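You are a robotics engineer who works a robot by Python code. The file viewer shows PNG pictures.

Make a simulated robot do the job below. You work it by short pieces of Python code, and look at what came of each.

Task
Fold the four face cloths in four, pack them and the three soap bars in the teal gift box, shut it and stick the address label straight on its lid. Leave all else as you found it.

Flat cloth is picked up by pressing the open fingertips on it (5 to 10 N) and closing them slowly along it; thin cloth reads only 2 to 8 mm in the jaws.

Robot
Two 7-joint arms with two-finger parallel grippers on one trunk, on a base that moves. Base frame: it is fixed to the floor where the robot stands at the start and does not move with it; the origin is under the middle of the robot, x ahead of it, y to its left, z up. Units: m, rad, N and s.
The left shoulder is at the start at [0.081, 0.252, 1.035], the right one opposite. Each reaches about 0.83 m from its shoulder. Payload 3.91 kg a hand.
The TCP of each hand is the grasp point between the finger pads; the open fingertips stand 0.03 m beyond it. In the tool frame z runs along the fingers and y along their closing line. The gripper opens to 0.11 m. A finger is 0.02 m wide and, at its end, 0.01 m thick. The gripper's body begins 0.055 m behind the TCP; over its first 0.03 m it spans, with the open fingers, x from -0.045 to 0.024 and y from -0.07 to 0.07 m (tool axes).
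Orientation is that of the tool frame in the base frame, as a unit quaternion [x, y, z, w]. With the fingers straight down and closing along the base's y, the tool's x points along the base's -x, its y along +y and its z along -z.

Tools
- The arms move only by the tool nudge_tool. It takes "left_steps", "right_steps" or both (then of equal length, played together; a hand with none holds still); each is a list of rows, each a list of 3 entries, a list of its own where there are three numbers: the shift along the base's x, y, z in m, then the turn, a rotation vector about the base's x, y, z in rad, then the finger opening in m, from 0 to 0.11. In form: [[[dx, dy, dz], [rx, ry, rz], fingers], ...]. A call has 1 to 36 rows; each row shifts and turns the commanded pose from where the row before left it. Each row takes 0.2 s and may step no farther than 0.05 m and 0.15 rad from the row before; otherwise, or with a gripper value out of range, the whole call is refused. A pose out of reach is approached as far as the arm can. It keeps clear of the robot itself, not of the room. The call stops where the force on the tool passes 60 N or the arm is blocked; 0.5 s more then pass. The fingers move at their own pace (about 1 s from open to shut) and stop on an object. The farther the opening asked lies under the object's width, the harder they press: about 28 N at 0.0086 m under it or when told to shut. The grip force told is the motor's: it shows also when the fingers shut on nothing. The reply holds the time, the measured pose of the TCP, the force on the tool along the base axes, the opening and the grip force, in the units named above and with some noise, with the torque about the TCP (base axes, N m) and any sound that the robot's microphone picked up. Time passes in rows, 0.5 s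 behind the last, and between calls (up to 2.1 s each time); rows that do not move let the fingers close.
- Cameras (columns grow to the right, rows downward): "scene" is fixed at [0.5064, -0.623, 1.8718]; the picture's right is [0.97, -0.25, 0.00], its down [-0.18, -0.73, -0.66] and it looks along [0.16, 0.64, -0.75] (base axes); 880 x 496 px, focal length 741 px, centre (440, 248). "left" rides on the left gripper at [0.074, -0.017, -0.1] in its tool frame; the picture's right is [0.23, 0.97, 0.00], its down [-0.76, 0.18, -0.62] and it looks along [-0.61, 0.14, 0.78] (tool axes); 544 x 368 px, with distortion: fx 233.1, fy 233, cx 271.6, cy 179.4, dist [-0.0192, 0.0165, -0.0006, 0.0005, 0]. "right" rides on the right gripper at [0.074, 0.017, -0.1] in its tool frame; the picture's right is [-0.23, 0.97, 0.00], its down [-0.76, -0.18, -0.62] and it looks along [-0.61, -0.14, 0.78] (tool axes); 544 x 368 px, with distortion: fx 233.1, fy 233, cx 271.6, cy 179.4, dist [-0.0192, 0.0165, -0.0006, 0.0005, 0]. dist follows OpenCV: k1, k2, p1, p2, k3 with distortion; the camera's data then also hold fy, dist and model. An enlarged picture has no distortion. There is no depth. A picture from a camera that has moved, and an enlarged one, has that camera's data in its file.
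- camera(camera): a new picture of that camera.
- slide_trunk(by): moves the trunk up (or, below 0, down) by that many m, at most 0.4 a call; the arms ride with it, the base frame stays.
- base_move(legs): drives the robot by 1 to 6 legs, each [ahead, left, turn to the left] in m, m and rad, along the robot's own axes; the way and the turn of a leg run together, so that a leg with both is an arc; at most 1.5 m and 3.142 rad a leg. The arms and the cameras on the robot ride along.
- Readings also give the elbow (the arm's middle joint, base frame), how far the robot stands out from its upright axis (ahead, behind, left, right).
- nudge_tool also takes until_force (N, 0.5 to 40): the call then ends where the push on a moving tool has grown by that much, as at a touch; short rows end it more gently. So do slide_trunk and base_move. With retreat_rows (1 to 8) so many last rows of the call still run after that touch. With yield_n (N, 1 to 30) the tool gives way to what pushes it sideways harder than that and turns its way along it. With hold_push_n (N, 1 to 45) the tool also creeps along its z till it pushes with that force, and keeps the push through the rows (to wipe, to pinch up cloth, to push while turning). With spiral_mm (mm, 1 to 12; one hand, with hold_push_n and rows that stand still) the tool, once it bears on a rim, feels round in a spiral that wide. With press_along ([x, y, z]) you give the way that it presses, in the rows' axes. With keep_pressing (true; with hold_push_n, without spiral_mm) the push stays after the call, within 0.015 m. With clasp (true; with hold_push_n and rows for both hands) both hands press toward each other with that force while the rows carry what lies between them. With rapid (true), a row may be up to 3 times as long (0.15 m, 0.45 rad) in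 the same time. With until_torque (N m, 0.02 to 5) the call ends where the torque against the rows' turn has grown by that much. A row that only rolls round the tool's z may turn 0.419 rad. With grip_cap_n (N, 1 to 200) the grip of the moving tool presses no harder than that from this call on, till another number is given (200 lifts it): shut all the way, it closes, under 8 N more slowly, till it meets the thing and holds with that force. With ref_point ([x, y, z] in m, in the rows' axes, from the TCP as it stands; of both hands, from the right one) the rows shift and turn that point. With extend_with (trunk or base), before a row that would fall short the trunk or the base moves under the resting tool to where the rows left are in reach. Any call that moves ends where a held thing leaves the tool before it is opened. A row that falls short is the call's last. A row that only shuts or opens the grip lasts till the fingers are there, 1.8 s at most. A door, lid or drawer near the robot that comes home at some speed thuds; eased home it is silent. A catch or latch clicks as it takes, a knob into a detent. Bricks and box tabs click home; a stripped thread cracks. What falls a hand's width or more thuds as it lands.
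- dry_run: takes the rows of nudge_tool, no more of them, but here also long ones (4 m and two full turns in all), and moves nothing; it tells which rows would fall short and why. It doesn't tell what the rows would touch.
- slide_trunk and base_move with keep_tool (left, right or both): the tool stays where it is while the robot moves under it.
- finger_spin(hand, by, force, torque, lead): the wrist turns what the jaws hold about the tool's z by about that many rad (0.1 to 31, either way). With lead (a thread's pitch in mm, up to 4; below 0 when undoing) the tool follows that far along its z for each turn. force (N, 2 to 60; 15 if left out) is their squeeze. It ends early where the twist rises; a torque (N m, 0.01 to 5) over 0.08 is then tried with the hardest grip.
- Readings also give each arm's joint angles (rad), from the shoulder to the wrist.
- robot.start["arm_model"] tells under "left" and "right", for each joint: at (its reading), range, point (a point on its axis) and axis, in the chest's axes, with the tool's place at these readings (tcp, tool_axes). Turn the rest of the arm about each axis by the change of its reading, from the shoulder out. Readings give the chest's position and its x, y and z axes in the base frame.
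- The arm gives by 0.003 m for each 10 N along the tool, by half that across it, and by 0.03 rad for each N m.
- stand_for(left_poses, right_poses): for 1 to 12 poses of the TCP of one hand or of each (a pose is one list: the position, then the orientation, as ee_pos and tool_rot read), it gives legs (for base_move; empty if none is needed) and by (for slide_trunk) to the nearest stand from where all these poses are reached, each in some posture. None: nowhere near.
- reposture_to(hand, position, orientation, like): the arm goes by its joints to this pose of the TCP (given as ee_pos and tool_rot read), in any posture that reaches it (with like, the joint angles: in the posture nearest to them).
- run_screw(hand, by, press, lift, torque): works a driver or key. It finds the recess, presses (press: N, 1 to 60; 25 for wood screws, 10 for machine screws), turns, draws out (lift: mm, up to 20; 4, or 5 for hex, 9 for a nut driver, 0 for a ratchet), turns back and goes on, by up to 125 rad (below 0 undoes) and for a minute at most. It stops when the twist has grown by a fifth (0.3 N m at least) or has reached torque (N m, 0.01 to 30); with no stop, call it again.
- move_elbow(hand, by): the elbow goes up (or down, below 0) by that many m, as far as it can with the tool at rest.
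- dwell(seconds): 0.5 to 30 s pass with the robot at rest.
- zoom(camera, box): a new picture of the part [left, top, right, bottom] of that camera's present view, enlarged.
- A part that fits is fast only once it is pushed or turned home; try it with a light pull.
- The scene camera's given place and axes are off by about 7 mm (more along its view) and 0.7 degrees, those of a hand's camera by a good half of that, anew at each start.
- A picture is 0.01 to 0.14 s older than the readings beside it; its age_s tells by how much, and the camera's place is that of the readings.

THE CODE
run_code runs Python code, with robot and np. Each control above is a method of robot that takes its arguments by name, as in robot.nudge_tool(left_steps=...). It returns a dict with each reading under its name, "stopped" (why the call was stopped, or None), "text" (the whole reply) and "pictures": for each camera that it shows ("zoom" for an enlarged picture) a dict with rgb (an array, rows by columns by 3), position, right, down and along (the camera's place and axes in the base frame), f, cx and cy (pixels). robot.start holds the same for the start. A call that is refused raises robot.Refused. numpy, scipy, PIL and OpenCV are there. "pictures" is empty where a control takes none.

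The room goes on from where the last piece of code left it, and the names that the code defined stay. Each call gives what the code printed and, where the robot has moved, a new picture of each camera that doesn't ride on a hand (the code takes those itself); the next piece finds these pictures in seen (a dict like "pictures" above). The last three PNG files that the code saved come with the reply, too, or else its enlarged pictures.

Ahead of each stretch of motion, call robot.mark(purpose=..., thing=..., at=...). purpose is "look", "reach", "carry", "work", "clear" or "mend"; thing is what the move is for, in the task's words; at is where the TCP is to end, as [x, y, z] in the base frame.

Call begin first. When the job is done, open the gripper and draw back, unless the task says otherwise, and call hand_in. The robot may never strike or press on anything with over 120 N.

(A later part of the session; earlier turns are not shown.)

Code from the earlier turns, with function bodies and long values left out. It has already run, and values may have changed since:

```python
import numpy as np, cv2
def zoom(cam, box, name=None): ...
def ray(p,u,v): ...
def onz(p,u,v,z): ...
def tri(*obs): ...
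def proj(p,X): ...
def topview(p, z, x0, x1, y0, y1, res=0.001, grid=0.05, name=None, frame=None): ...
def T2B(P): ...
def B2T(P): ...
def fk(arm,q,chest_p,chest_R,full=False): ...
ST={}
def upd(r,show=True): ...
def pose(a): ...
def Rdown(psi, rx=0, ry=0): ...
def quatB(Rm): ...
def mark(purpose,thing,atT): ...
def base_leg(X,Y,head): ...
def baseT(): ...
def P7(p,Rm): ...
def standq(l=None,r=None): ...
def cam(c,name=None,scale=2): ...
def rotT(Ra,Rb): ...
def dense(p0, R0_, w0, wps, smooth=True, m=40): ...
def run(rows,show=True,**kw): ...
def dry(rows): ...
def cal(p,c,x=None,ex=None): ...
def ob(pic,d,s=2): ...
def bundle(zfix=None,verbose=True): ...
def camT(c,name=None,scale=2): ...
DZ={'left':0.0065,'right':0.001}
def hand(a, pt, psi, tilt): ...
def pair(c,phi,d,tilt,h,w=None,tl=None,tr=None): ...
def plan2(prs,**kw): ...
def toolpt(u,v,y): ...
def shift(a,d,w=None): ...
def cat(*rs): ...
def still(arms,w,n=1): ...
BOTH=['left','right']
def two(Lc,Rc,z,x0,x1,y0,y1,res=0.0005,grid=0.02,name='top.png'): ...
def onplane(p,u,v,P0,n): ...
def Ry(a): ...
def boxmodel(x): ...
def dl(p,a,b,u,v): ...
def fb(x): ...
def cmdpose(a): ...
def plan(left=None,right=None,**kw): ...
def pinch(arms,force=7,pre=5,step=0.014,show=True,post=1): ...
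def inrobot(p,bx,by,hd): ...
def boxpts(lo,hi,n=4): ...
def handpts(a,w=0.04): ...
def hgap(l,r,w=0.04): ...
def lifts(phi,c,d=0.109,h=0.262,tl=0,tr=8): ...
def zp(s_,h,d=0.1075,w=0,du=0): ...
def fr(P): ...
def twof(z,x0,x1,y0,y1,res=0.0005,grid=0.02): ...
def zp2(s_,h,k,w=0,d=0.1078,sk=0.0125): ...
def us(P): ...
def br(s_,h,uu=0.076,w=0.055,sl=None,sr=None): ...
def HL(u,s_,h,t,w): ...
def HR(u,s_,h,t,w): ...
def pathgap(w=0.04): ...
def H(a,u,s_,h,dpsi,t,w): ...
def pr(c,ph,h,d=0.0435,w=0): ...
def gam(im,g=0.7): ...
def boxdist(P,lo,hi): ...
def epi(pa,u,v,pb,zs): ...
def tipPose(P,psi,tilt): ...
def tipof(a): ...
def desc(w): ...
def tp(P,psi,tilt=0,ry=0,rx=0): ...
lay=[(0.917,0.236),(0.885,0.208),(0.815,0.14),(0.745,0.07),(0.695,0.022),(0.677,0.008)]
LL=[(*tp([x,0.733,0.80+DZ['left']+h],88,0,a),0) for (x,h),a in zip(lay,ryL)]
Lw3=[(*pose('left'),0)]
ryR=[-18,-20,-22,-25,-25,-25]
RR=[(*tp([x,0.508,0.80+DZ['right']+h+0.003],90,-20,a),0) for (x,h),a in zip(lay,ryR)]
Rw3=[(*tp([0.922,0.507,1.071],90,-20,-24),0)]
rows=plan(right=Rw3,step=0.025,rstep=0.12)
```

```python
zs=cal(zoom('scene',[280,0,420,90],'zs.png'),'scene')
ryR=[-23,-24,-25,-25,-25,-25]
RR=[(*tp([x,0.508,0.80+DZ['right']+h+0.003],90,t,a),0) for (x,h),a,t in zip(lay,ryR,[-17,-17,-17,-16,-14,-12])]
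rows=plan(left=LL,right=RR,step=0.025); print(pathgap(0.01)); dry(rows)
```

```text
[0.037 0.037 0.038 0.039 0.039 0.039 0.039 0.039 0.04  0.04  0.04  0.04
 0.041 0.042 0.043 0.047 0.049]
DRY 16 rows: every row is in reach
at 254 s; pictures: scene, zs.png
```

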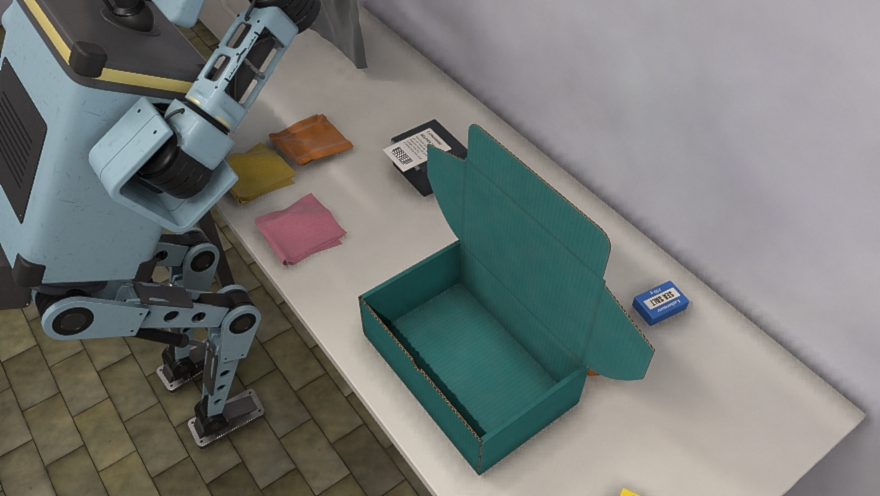

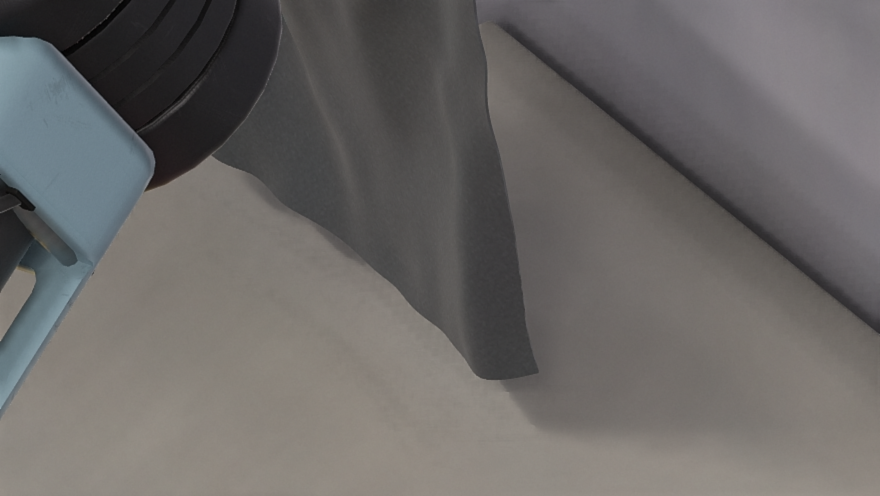

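```python
mark('carry','grey face cloth',LL[-1][0])
r=run(rows)
L=camT('left','l.png');R=camT('right','r.png')
print(tipof('left'),tipof('right'))
```

```text
t=257.3 stopped=None
 l T=[0.6771 0.7333 0.8451] z=[ 0. -0. -1.] x=[ 0.03  1.   -0.  ] w=0.0019 g=27.9 F=[0.8 0.6 3.1] elb=[0.57 1.02 1.08] q=[ 2.49  1.15 -1.94  2.47 -1.54  1.42  2.83]
 r T=[0.6641 0.5143 0.839 ] z=[ 0.41 -0.21 -0.89] x=[ 0.09  0.98 -0.19] w=0.0019 g=28.1 F=[-0.7 -0.4  0.5] elb=[0.72 0.3  1.12] q=[ 2.43 -0.14 -1.82  2.08 -1.69  1.62  0.68]
 | left joints allow a turn about the tool's z of: [5.76, -0.175] | right joints allow a turn about the tool's z of: [2.269, -2.793]
[0.6772 0.7332 0.8151] [0.6764 0.508  0.8124]
at 257 s; pictures: scene, l.png, r.png
```

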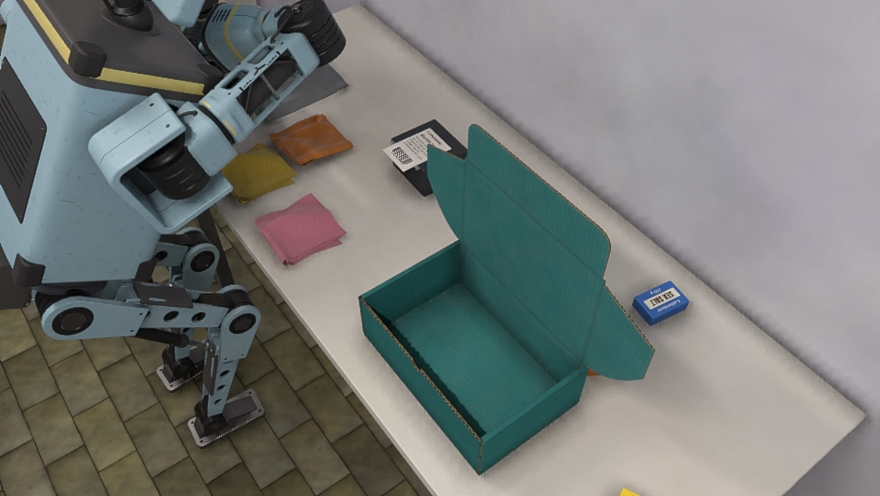

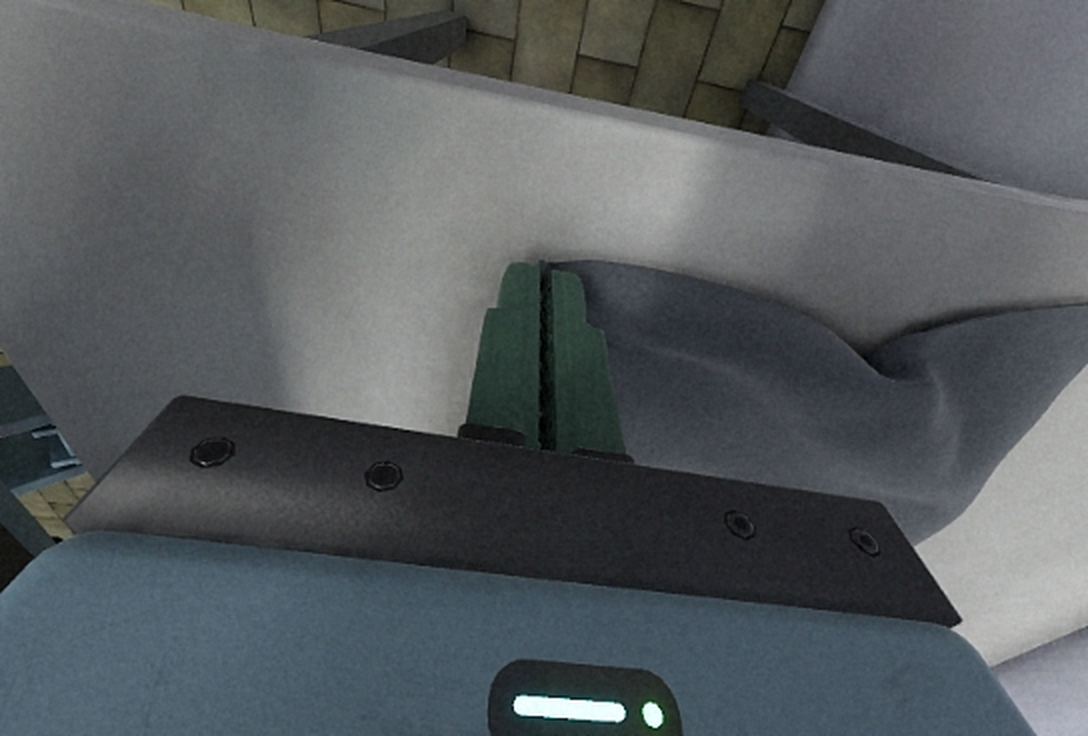

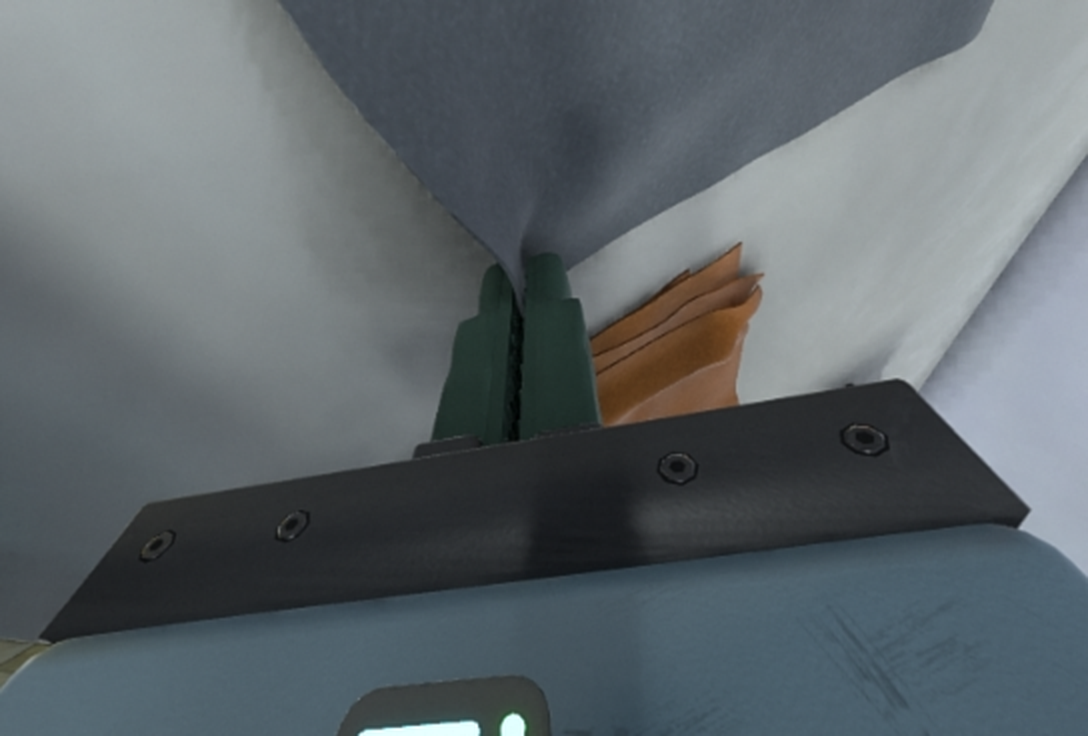

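```python
two(L,R,0.802,0.6,1.02,0.42,0.82,res=0.0007,grid=0.05)
zl=cal(zoom('left',[230,90,544,290],'zl.png'),'left')
zs=cal(zoom('scene',[220,20,400,150],'zs.png'),'scene')
```

```text
at 257 s; pictures: top.png, zl.png, zs.png
```

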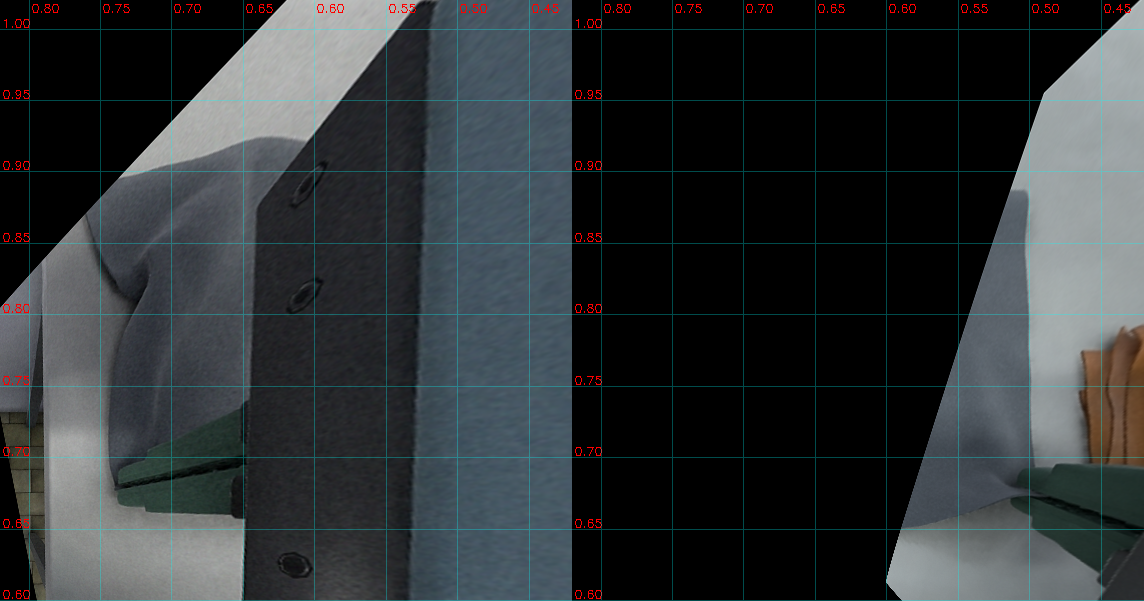

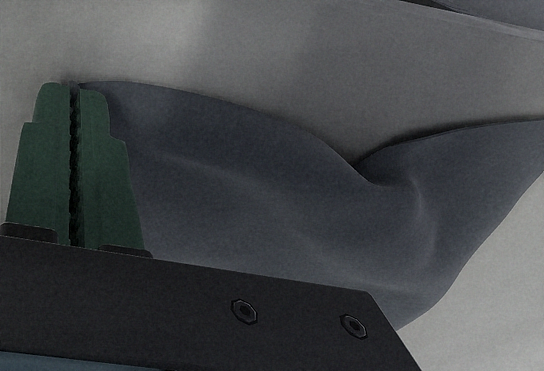

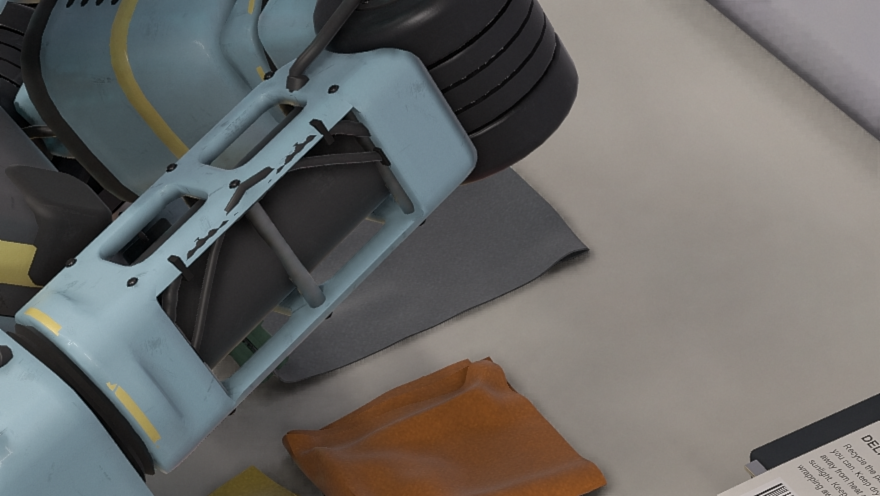

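```python
Lw4=[(*tp([0.655,0.735,0.832],86,0,5),0),(*tp([0.632,0.736,0.822],84,0,11),0)]
Rw4=[(*tp([0.656,0.508,0.826],90,-11,-22),0),(*tp([0.636,0.508,0.815],90,-10,-18),0)]
rows=plan(left=Lw4,right=Rw4,step=0.015); print(pathgap(0.01)); d=dry(rows)
if 'every row' in d['text']:
    mark('work','grey face cloth',Lw4[-1][0])
    r=run(rows)
    L=camT('left','l.png');R=camT('right','r.png')
    print(tipof('left'),tipof('right'))
    zs=cal(zoom('scene',[220,20,400,150],'zs.png'),'scene')
```

```text
[0.049 0.051 0.053 0.055 0.057 0.058]
DRY 5 rows: every row is in reach
t=258.8 stopped=None
 l T=[0.6374 0.7362 0.852 ] z=[-0.19  0.   -0.98] x=[ 0.1   1.   -0.02] w=0.0019 g=27.7 F=[ 0.   0.3 -0.4] elb=[0.56 1.02 1.08] q=[ 2.52  1.16 -1.95  2.48 -1.34  1.48  2.74]
 r T=[0.6269 0.5131 0.8427] z=[ 0.31 -0.17 -0.93] x=[ 0.05  0.99 -0.16] w=0.0019 g=28.5 F=[-0.4 -0.2  0.2] elb=[0.73 0.29 1.11] q=[ 2.4  -0.13 -1.75  2.14 -1.62  1.6   0.7 ]
 | left joints allow a turn about the tool's z of: [5.76, -0.175] | right joints allow a turn about the tool's z of: [2.269, -3.665]
[0.6317 0.7363 0.8225] [0.6363 0.508  0.8147]
at 259 s; pictures: scene, l.png, r.png, zs.png
```

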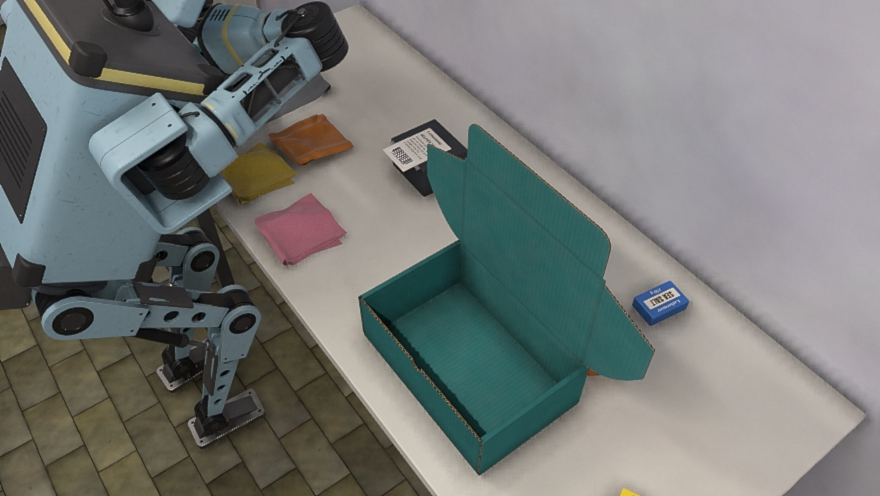

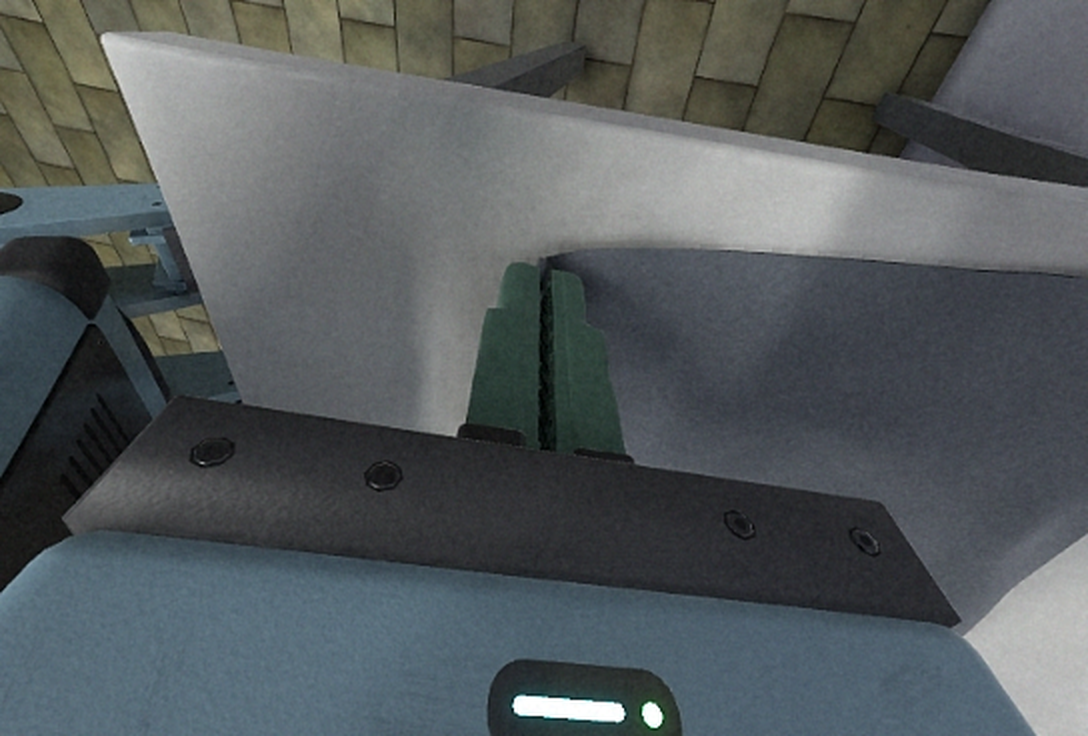

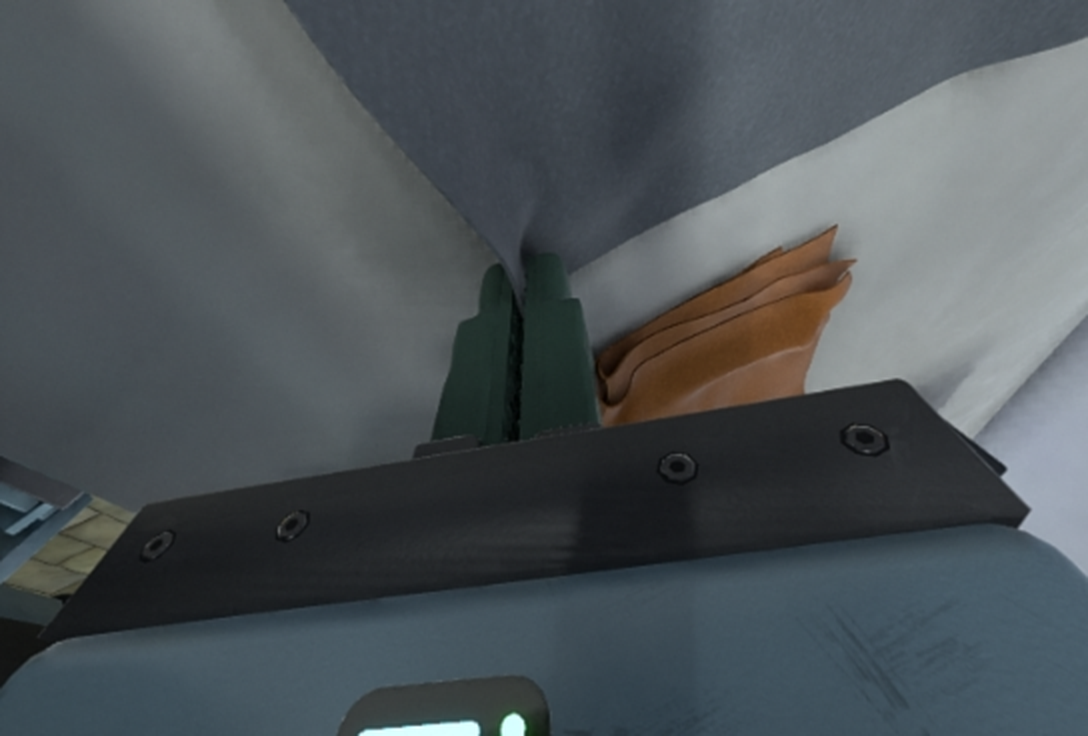

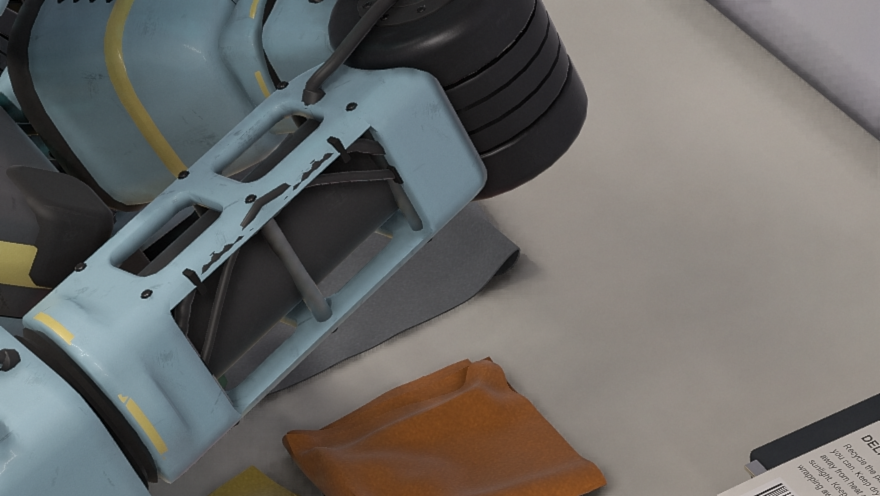

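```python
pl,Rl=pose('left'); pr,Rr=pose('right')
pre=pair((0.755,0.622),90,0.118,0,0.09,0.04)
Lw5=[(pl+[-0.004,0,0.004],Rl,0.026),(*tp([0.64,0.738,0.86],75,0,6),0.036),(*tp([0.70,0.742,0.895],0,0,0),0.04),(*tp([0.74,0.742,0.90],-60,0,0),0.04),pre[0]]
Rw5=[(pr+[-0.006,0,0.002],Rr,0.026),(*tp([0.632,0.505,0.85],90,-8,-15),0.036),(*tp([0.69,0.503,0.885],90,-3,-6),0.04),(*tp([0.735,0.503,0.892],90,0,-2),0.04),pre[1]]
rows=cat(still(BOTH,0.018),plan(left=Lw5,right=Rw5,step=0.035,rstep=0.14)); print(pathgap(0.04)); d=dry(rows)
```

```text
[0.059 0.06  0.069 0.068 0.067 0.066 0.066 0.061 0.055 0.053 0.052 0.052
 0.057 0.058 0.057 0.055 0.058 0.064 0.072 0.069 0.055 0.044 0.035 0.027
 0.025]
DRY 25 rows: right hand would fall short: row 3 (row 3: the arm would meet the robot's body; short by 0.012 m and 0.017 rad; another posture of the arm reaches the last pose; with extend_with the robot looks for a place from which the rows are in reach)
at 259 s; pictures: scene
```

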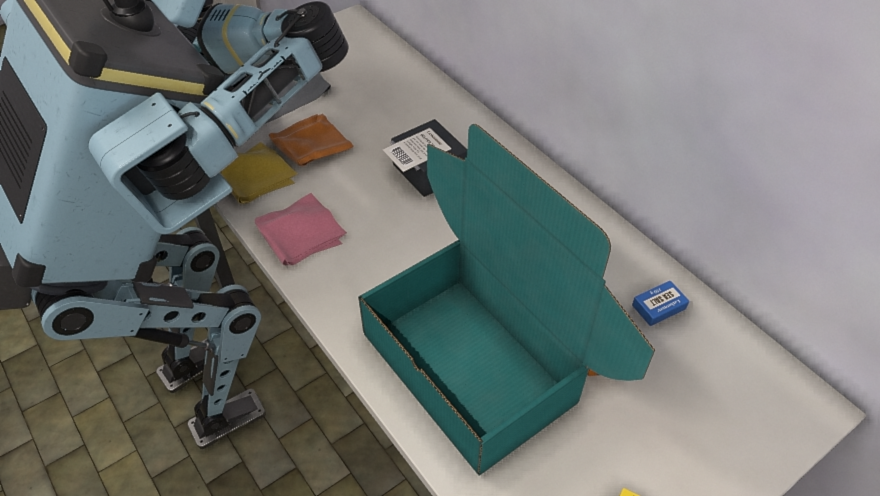

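```python
Rw5=[(*tp([0.632,0.508,0.818],90,-9,-13),0.026),(*tp([0.634,0.505,0.85],90,-6,-7),0.036),(*tp([0.69,0.503,0.885],90,-2,-3),0.04),(*tp([0.735,0.503,0.892],90,0,-1),0.04),pre[1]]
rows=cat(still(BOTH,0.018),plan(left=Lw5,right=Rw5,step=0.035,rstep=0.14)); d=dry(rows)
if 'every row' in d['text']:
    mark('reach','grey face cloth',pre[0][0])
    r=run(rows)
    L=camT('left','l.png');R=camT('right','r.png')
    two(L,R,0.802,0.56,0.96,0.44,0.80,res=0.0006,grid=0.05)
```

```text
DRY 25 rows: every row is in reach
t=264.4 stopped=None
 l T=[0.7557 0.7401 0.9261] z=[-0.  0. -1.] x=[-0. -1. -0.] w=0.0392 g=0.0 F=[-0.2 -0.1 -0.2] elb=[0.59 1.   1.09] q=[ 2.46  1.05 -1.66  2.15 -1.35  1.63 -0.47]
 r T=[0.7555 0.5042 0.9213] z=[-0.   -0.01 -1.  ] x=[ 0.    1.   -0.01] w=0.0389 g=0.1 F=[-0.8 -0.   0. ] elb=[0.73 0.2  1.1 ] q=[ 2.34  0.16 -1.54  1.76 -1.38  1.6   0.03]
 | left joints allow a turn about the tool's z of: [2.443, -3.491] | right joints allow a turn about the tool's z of: [3.316, -2.967]
at 264 s; pictures: scene, l.png, r.png, top.png
```

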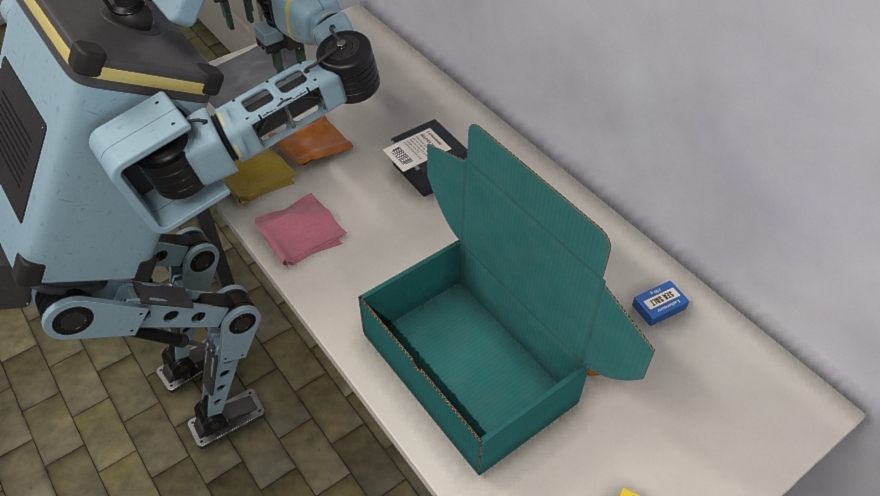

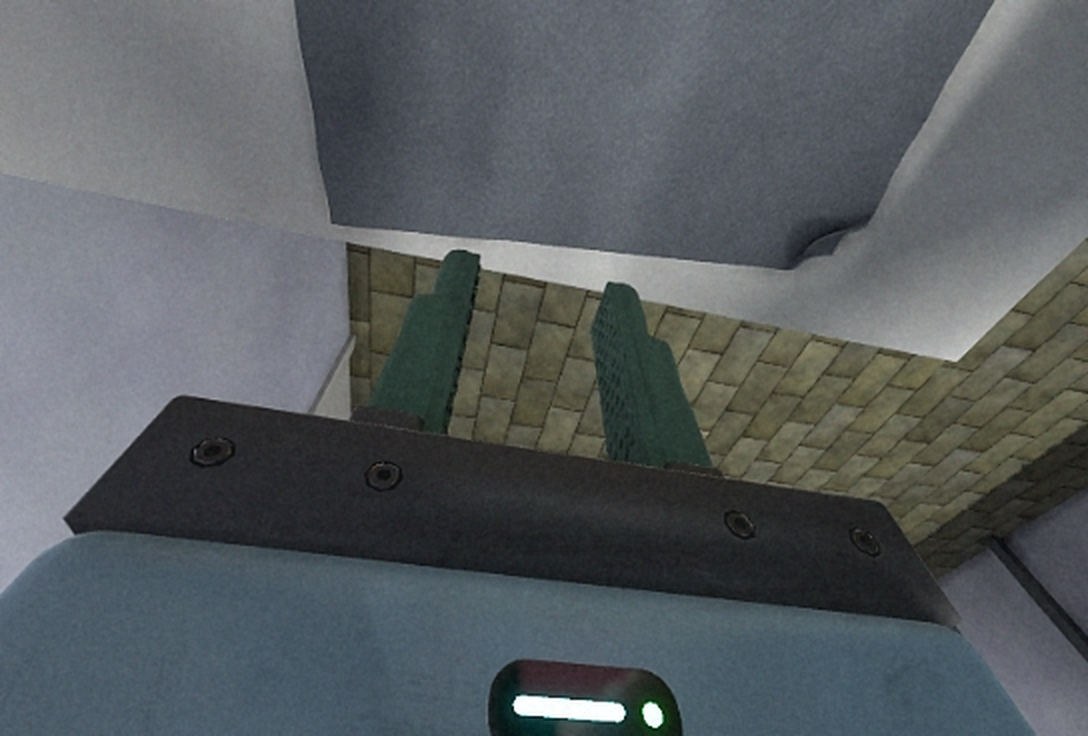

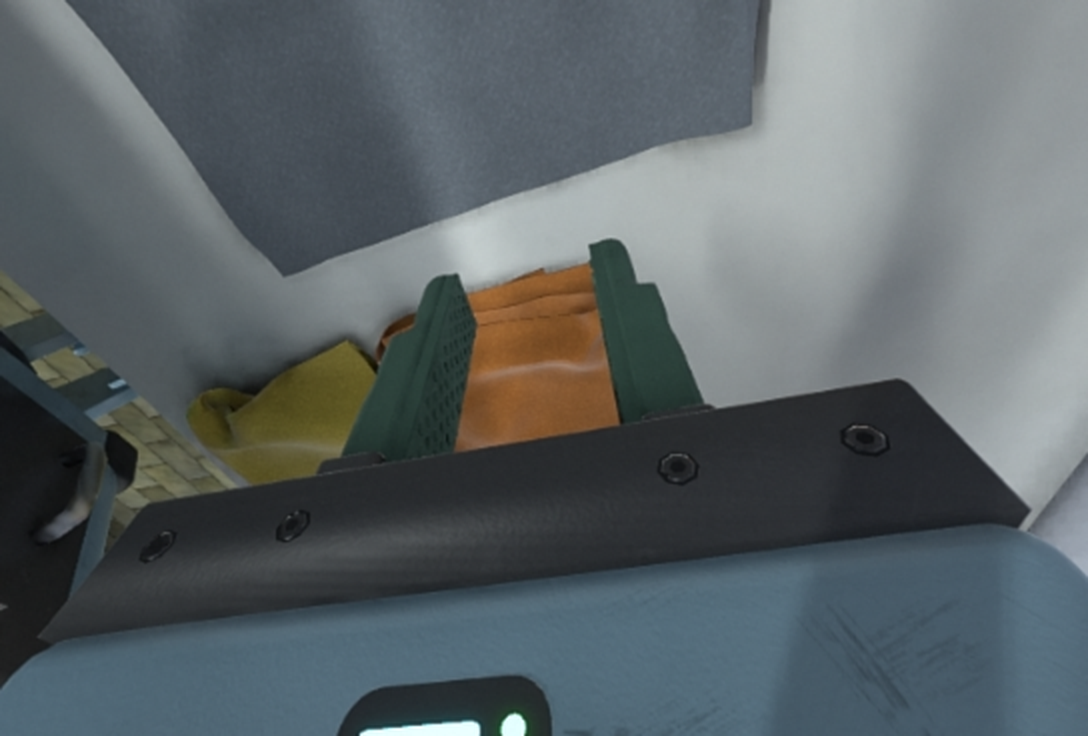

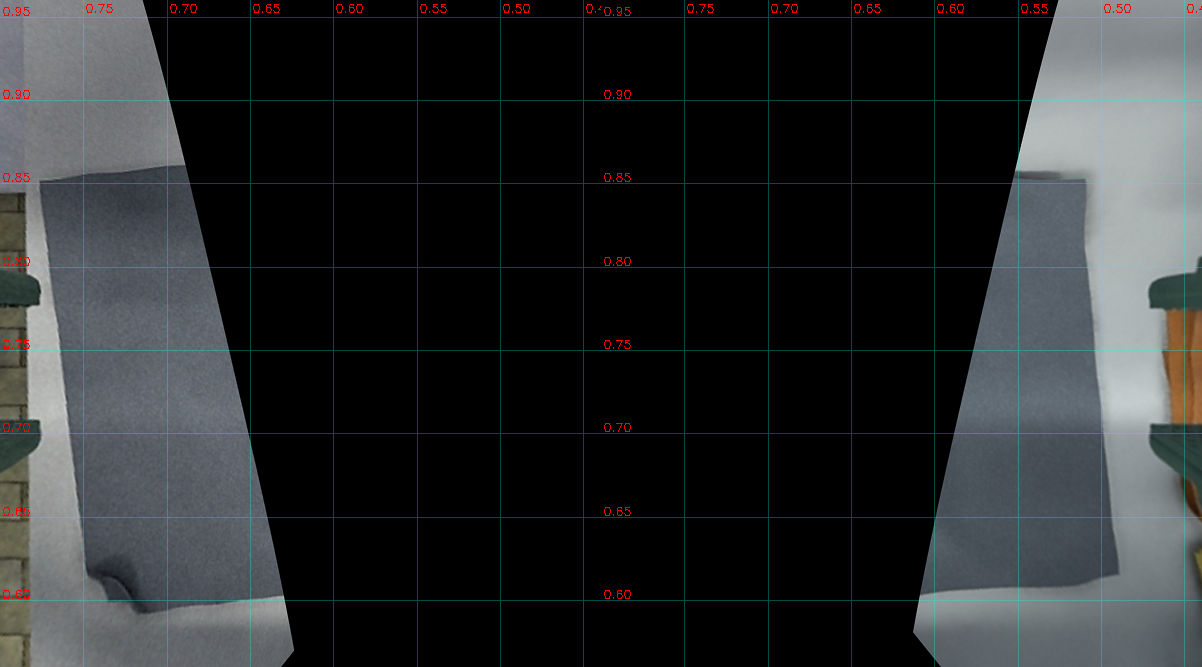

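```python
for nm,p,uv in [('FL',L,(331,223)),('NLa',L,(789,269)),('NLb',L,(868,223)),('NL top',L,(995,0)),('FL top',L,(296,0)),('NR',R,(285,276)),('FR',R,(751,124)),('NR top',R,(68,0)),('Rmid',R,(560,178))]:
    print(nm,np.round(onz(p,uv[0]/2,uv[1]/2,0.802),4))
zl=cal(zoom('left',[370,80,470,160],'zl.png'),'left')
zr=cal(zoom('right',[300,0,420,100],'zr.png'),'right')
```

```text
FL [0.8513 0.7767 0.802 ]
NLa [0.616  0.7479 0.802 ]
NLb [0.5913 0.7162 0.802 ]
NL top [0.6024 0.6302 0.802 ]
FL top [0.8602 0.689  0.802 ]
NR [0.6168 0.4892 0.802 ]
FR [0.8529 0.5096 0.802 ]
NR top [0.6044 0.6085 0.802 ]
Rmid [0.7684 0.5058 0.802 ]
at 264 s; pictures: zl.png, zr.png
```

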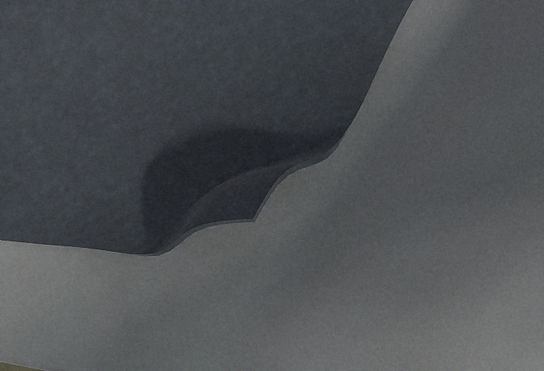

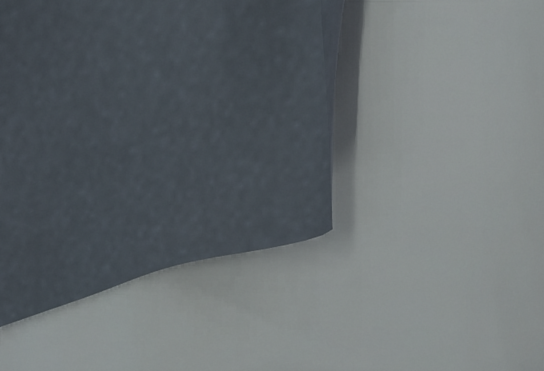

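```python
cG=np.array([0.7342,0.6321]); phG=96.5; dG=0.1112
dn=[pair(cG,phG,dG+0.002,0,0.035,0.04),pair(cG,phG,dG,0,0.005,0.04)]
c1=np.array([0.738,0.622])
up=[pair(cG,phG,dG,0,0.03,0),pair((cG+c1)/2,93.5,dG,0,0.095,0),pair(c1,90,dG,0,0.14,0)]
ly=[pair(c1+[dx,0],90,dG,0,h,0) for dx,h in [(0.018,0.118),(0.055,0.088),(0.10,0.045),(0.132,0.016),(0.145,0.008)]]
c2=c1+[0.075,0]
sec=[pair(c1+[0.15,0],90,dG+0.01,0,0.05,0.04),pair(c2+[0.03,0],60,0.09,15,0.08,0.04),pair(c2,25,0.065,25,0.08,0.04),pair(c2,0,0.052,28,0.06,0.04),pair(c2,0,0.05,28,0.005,0.04),pair(c2,0,0.05,28,0.14,0.0),pair(c2+[-0.03,-0.0],45,0.05,28,0.14,0.0),pair(c2+[-0.0,0],90,0.05,28,0.14,0.0),pair(c2+[-0.158,0],90,0.05,28,0.013,0.0)]
rows=plan2(dn+up+ly,step=0.04); print(pathgap(0.04).min()); dry(rows)
rows=plan2(dn+up+ly+sec,step=0.045,rstep=0.14); print(pathgap(0.04)); dry(rows)
```

```text
0.012
DRY 12 rows: every row is in reach
[0.024 0.021 0.017 0.012 0.012 0.012 0.012 0.012 0.012 0.012 0.012 0.012
 0.012 0.012 0.023 0.035 0.039 0.035 0.03  0.027 0.029 0.029 0.03  0.032
 0.035 0.037 0.039 0.036 0.032 0.031 0.031 0.03  0.028 0.028 0.028 0.028
 0.028 0.028 0.026 0.023 0.02  0.019 0.022 0.025 0.028 0.029 0.027 0.025
 0.025 0.026 0.027 0.028 0.028 0.028 0.028 0.028 0.028 0.028 0.028]
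DRY 58 rows: left hand would fall short: row 29 (row 29: joint 4 at its end (1 is at the shoulder); short by 0.008 m and 0.0 rad; the last pose is in reach with the trunk moved by 0.05 m; with extend_with the robot looks for a place from which the rows are in reach)
at 264 s; pictures: scene
```

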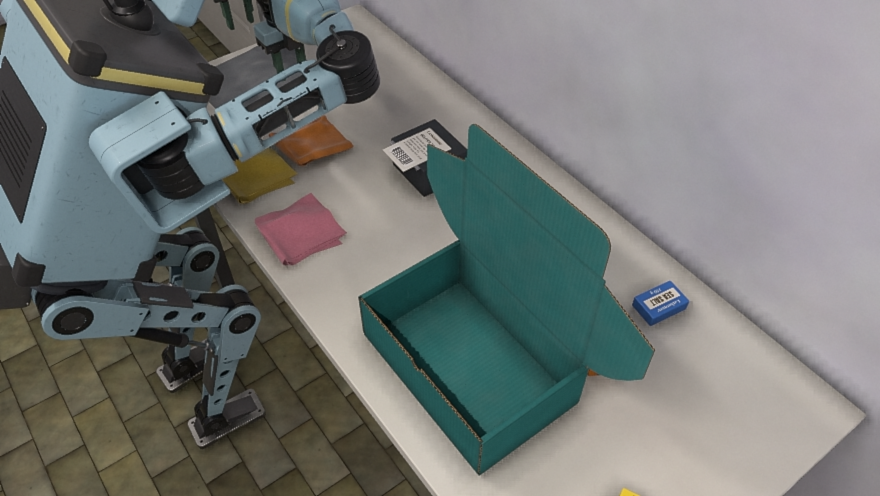

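```python
mark('reach','grey face cloth',dn[-1][0][0])
r=run(plan2(dn,step=0.035),show=False)
r=pinch(BOTH,force=7,step=0.0095)
if r['stopped'] is None and min(ST['left_gripper_width'] if 'left_gripper_width' in ST else 1,1)>0:
    print([k for k in ST.keys()])
L=camT('left','l.png');R=camT('right','r.png')
```

```text
t=273.2 stopped=None
 l T=[0.7214 0.7427 0.8355] z=[ 0. -0. -1.] x=[ 0.11 -0.99  0.  ] w=0.0030 g=2.9 F=[-0.1  0.9  7. ] elb=[0.58 1.01 1.05] q=[ 2.31  1.13 -1.78  2.31 -1.57  1.47 -0.28]
 r T=[0.7464 0.5218 0.8308] z=[ 0.  0. -1.] x=[-0.11  0.99  0.  ] w=0.0030 g=3.8 F=[-0.3 -0.4  6.9] elb=[0.74 0.21 1.05] q=[ 2.2   0.11 -1.66  1.77 -1.55  1.48 -0.03]
 | left joints allow a turn about the tool's z of: [2.618, -3.142] | right joints allow a turn about the tool's z of: [2.967, -2.967]
['stopped', 'clock', 'left_ee_pos', 'left_tool_rot', 'left_contact_force', 'left_torque', 'left_gripper_width', 'left_grasp_force', 'left_joint angles', 'left_elbow', 'right_ee_pos', 'right_tool_rot', 'right_contact_force', 'right_torque', 'right_gripper_width', 'right_grasp_force', 'right_joint angles', 'right_elbow', 'trunk travel left (down, up)', 'robot x, y, heading', 'stands out', 'chest position', 'chest axes', 'arm_model', "left joints allow a turn about the tool's z of", "right joints allow a turn about the tool's z of", 'stopped in row 6 (left hand)', 'left_mean force', 'right_mean force', 'right_still pressing with', 'right hand out of reach, approached as far as the arm can']
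at 273 s; pictures: scene, l.png, r.png
```

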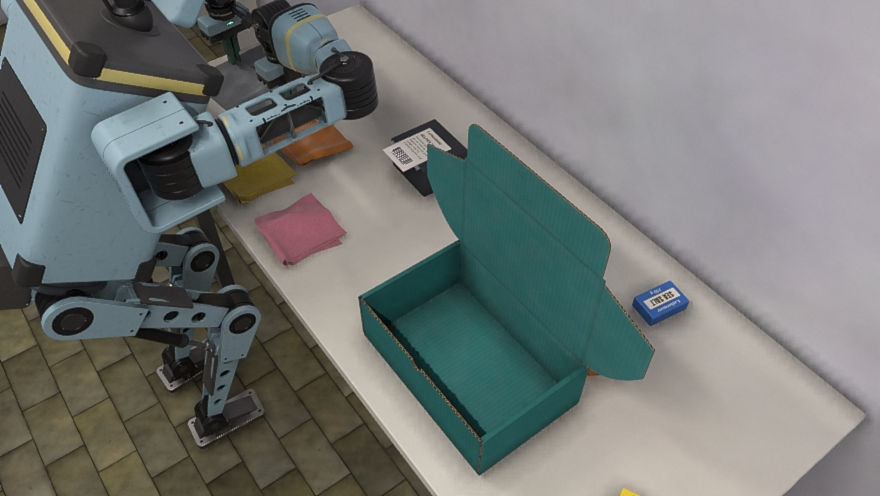

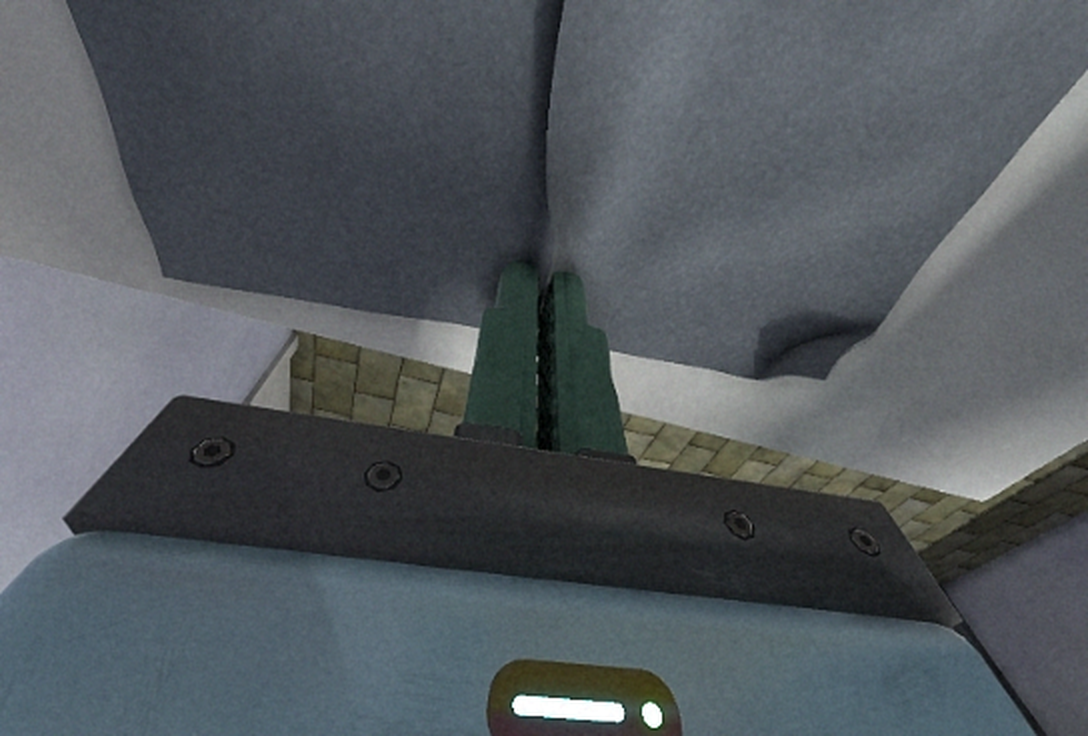

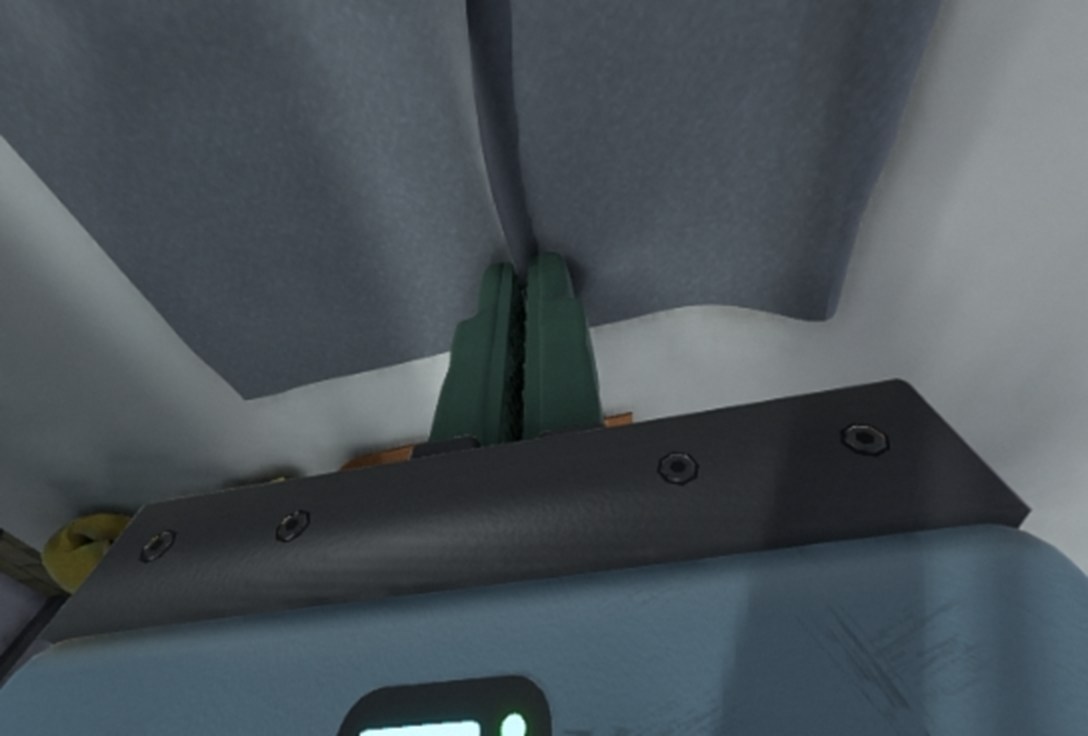

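```python
up=[pair(cG,phG,dG,0,0.03,0),pair((cG+c1)/2,93.5,dG,0,0.095,0),pair(c1,90,dG,0,0.143,0)]
mark('work','grey face cloth',up[-1][0][0])
r=run(plan2(up,step=0.025))
L=camT('left','l.png');R=camT('right','r.png')
zs=cal(zoom('scene',[200,10,380,140],'zs.png'),'scene')
```

```text
t=275.1 stopped=None
 l T=[0.7377 0.7334 0.9792] z=[ 0. -0. -1.] x=[-0. -1.  0.] w=0.0030 g=2.8 F=[-0.2  0.1 -0.6] elb=[0.59 1.   1.11] q=[ 2.55  1.04 -1.58  2.16 -1.22  1.73 -0.42]
 r T=[0.7381 0.5109 0.9744] z=[-0.  0. -1.] x=[-0.  1.  0.] w=0.0027 g=3.8 F=[-0.6  0.1  0.4] elb=[0.73 0.21 1.12] q=[ 2.41  0.14 -1.44  1.74 -1.3   1.68  0.06]
 | left joints allow a turn about the tool's z of: [2.618, -3.491] | right joints allow a turn about the tool's z of: [3.142, -2.967]
at 276 s; pictures: scene, l.png, r.png, zs.png
```

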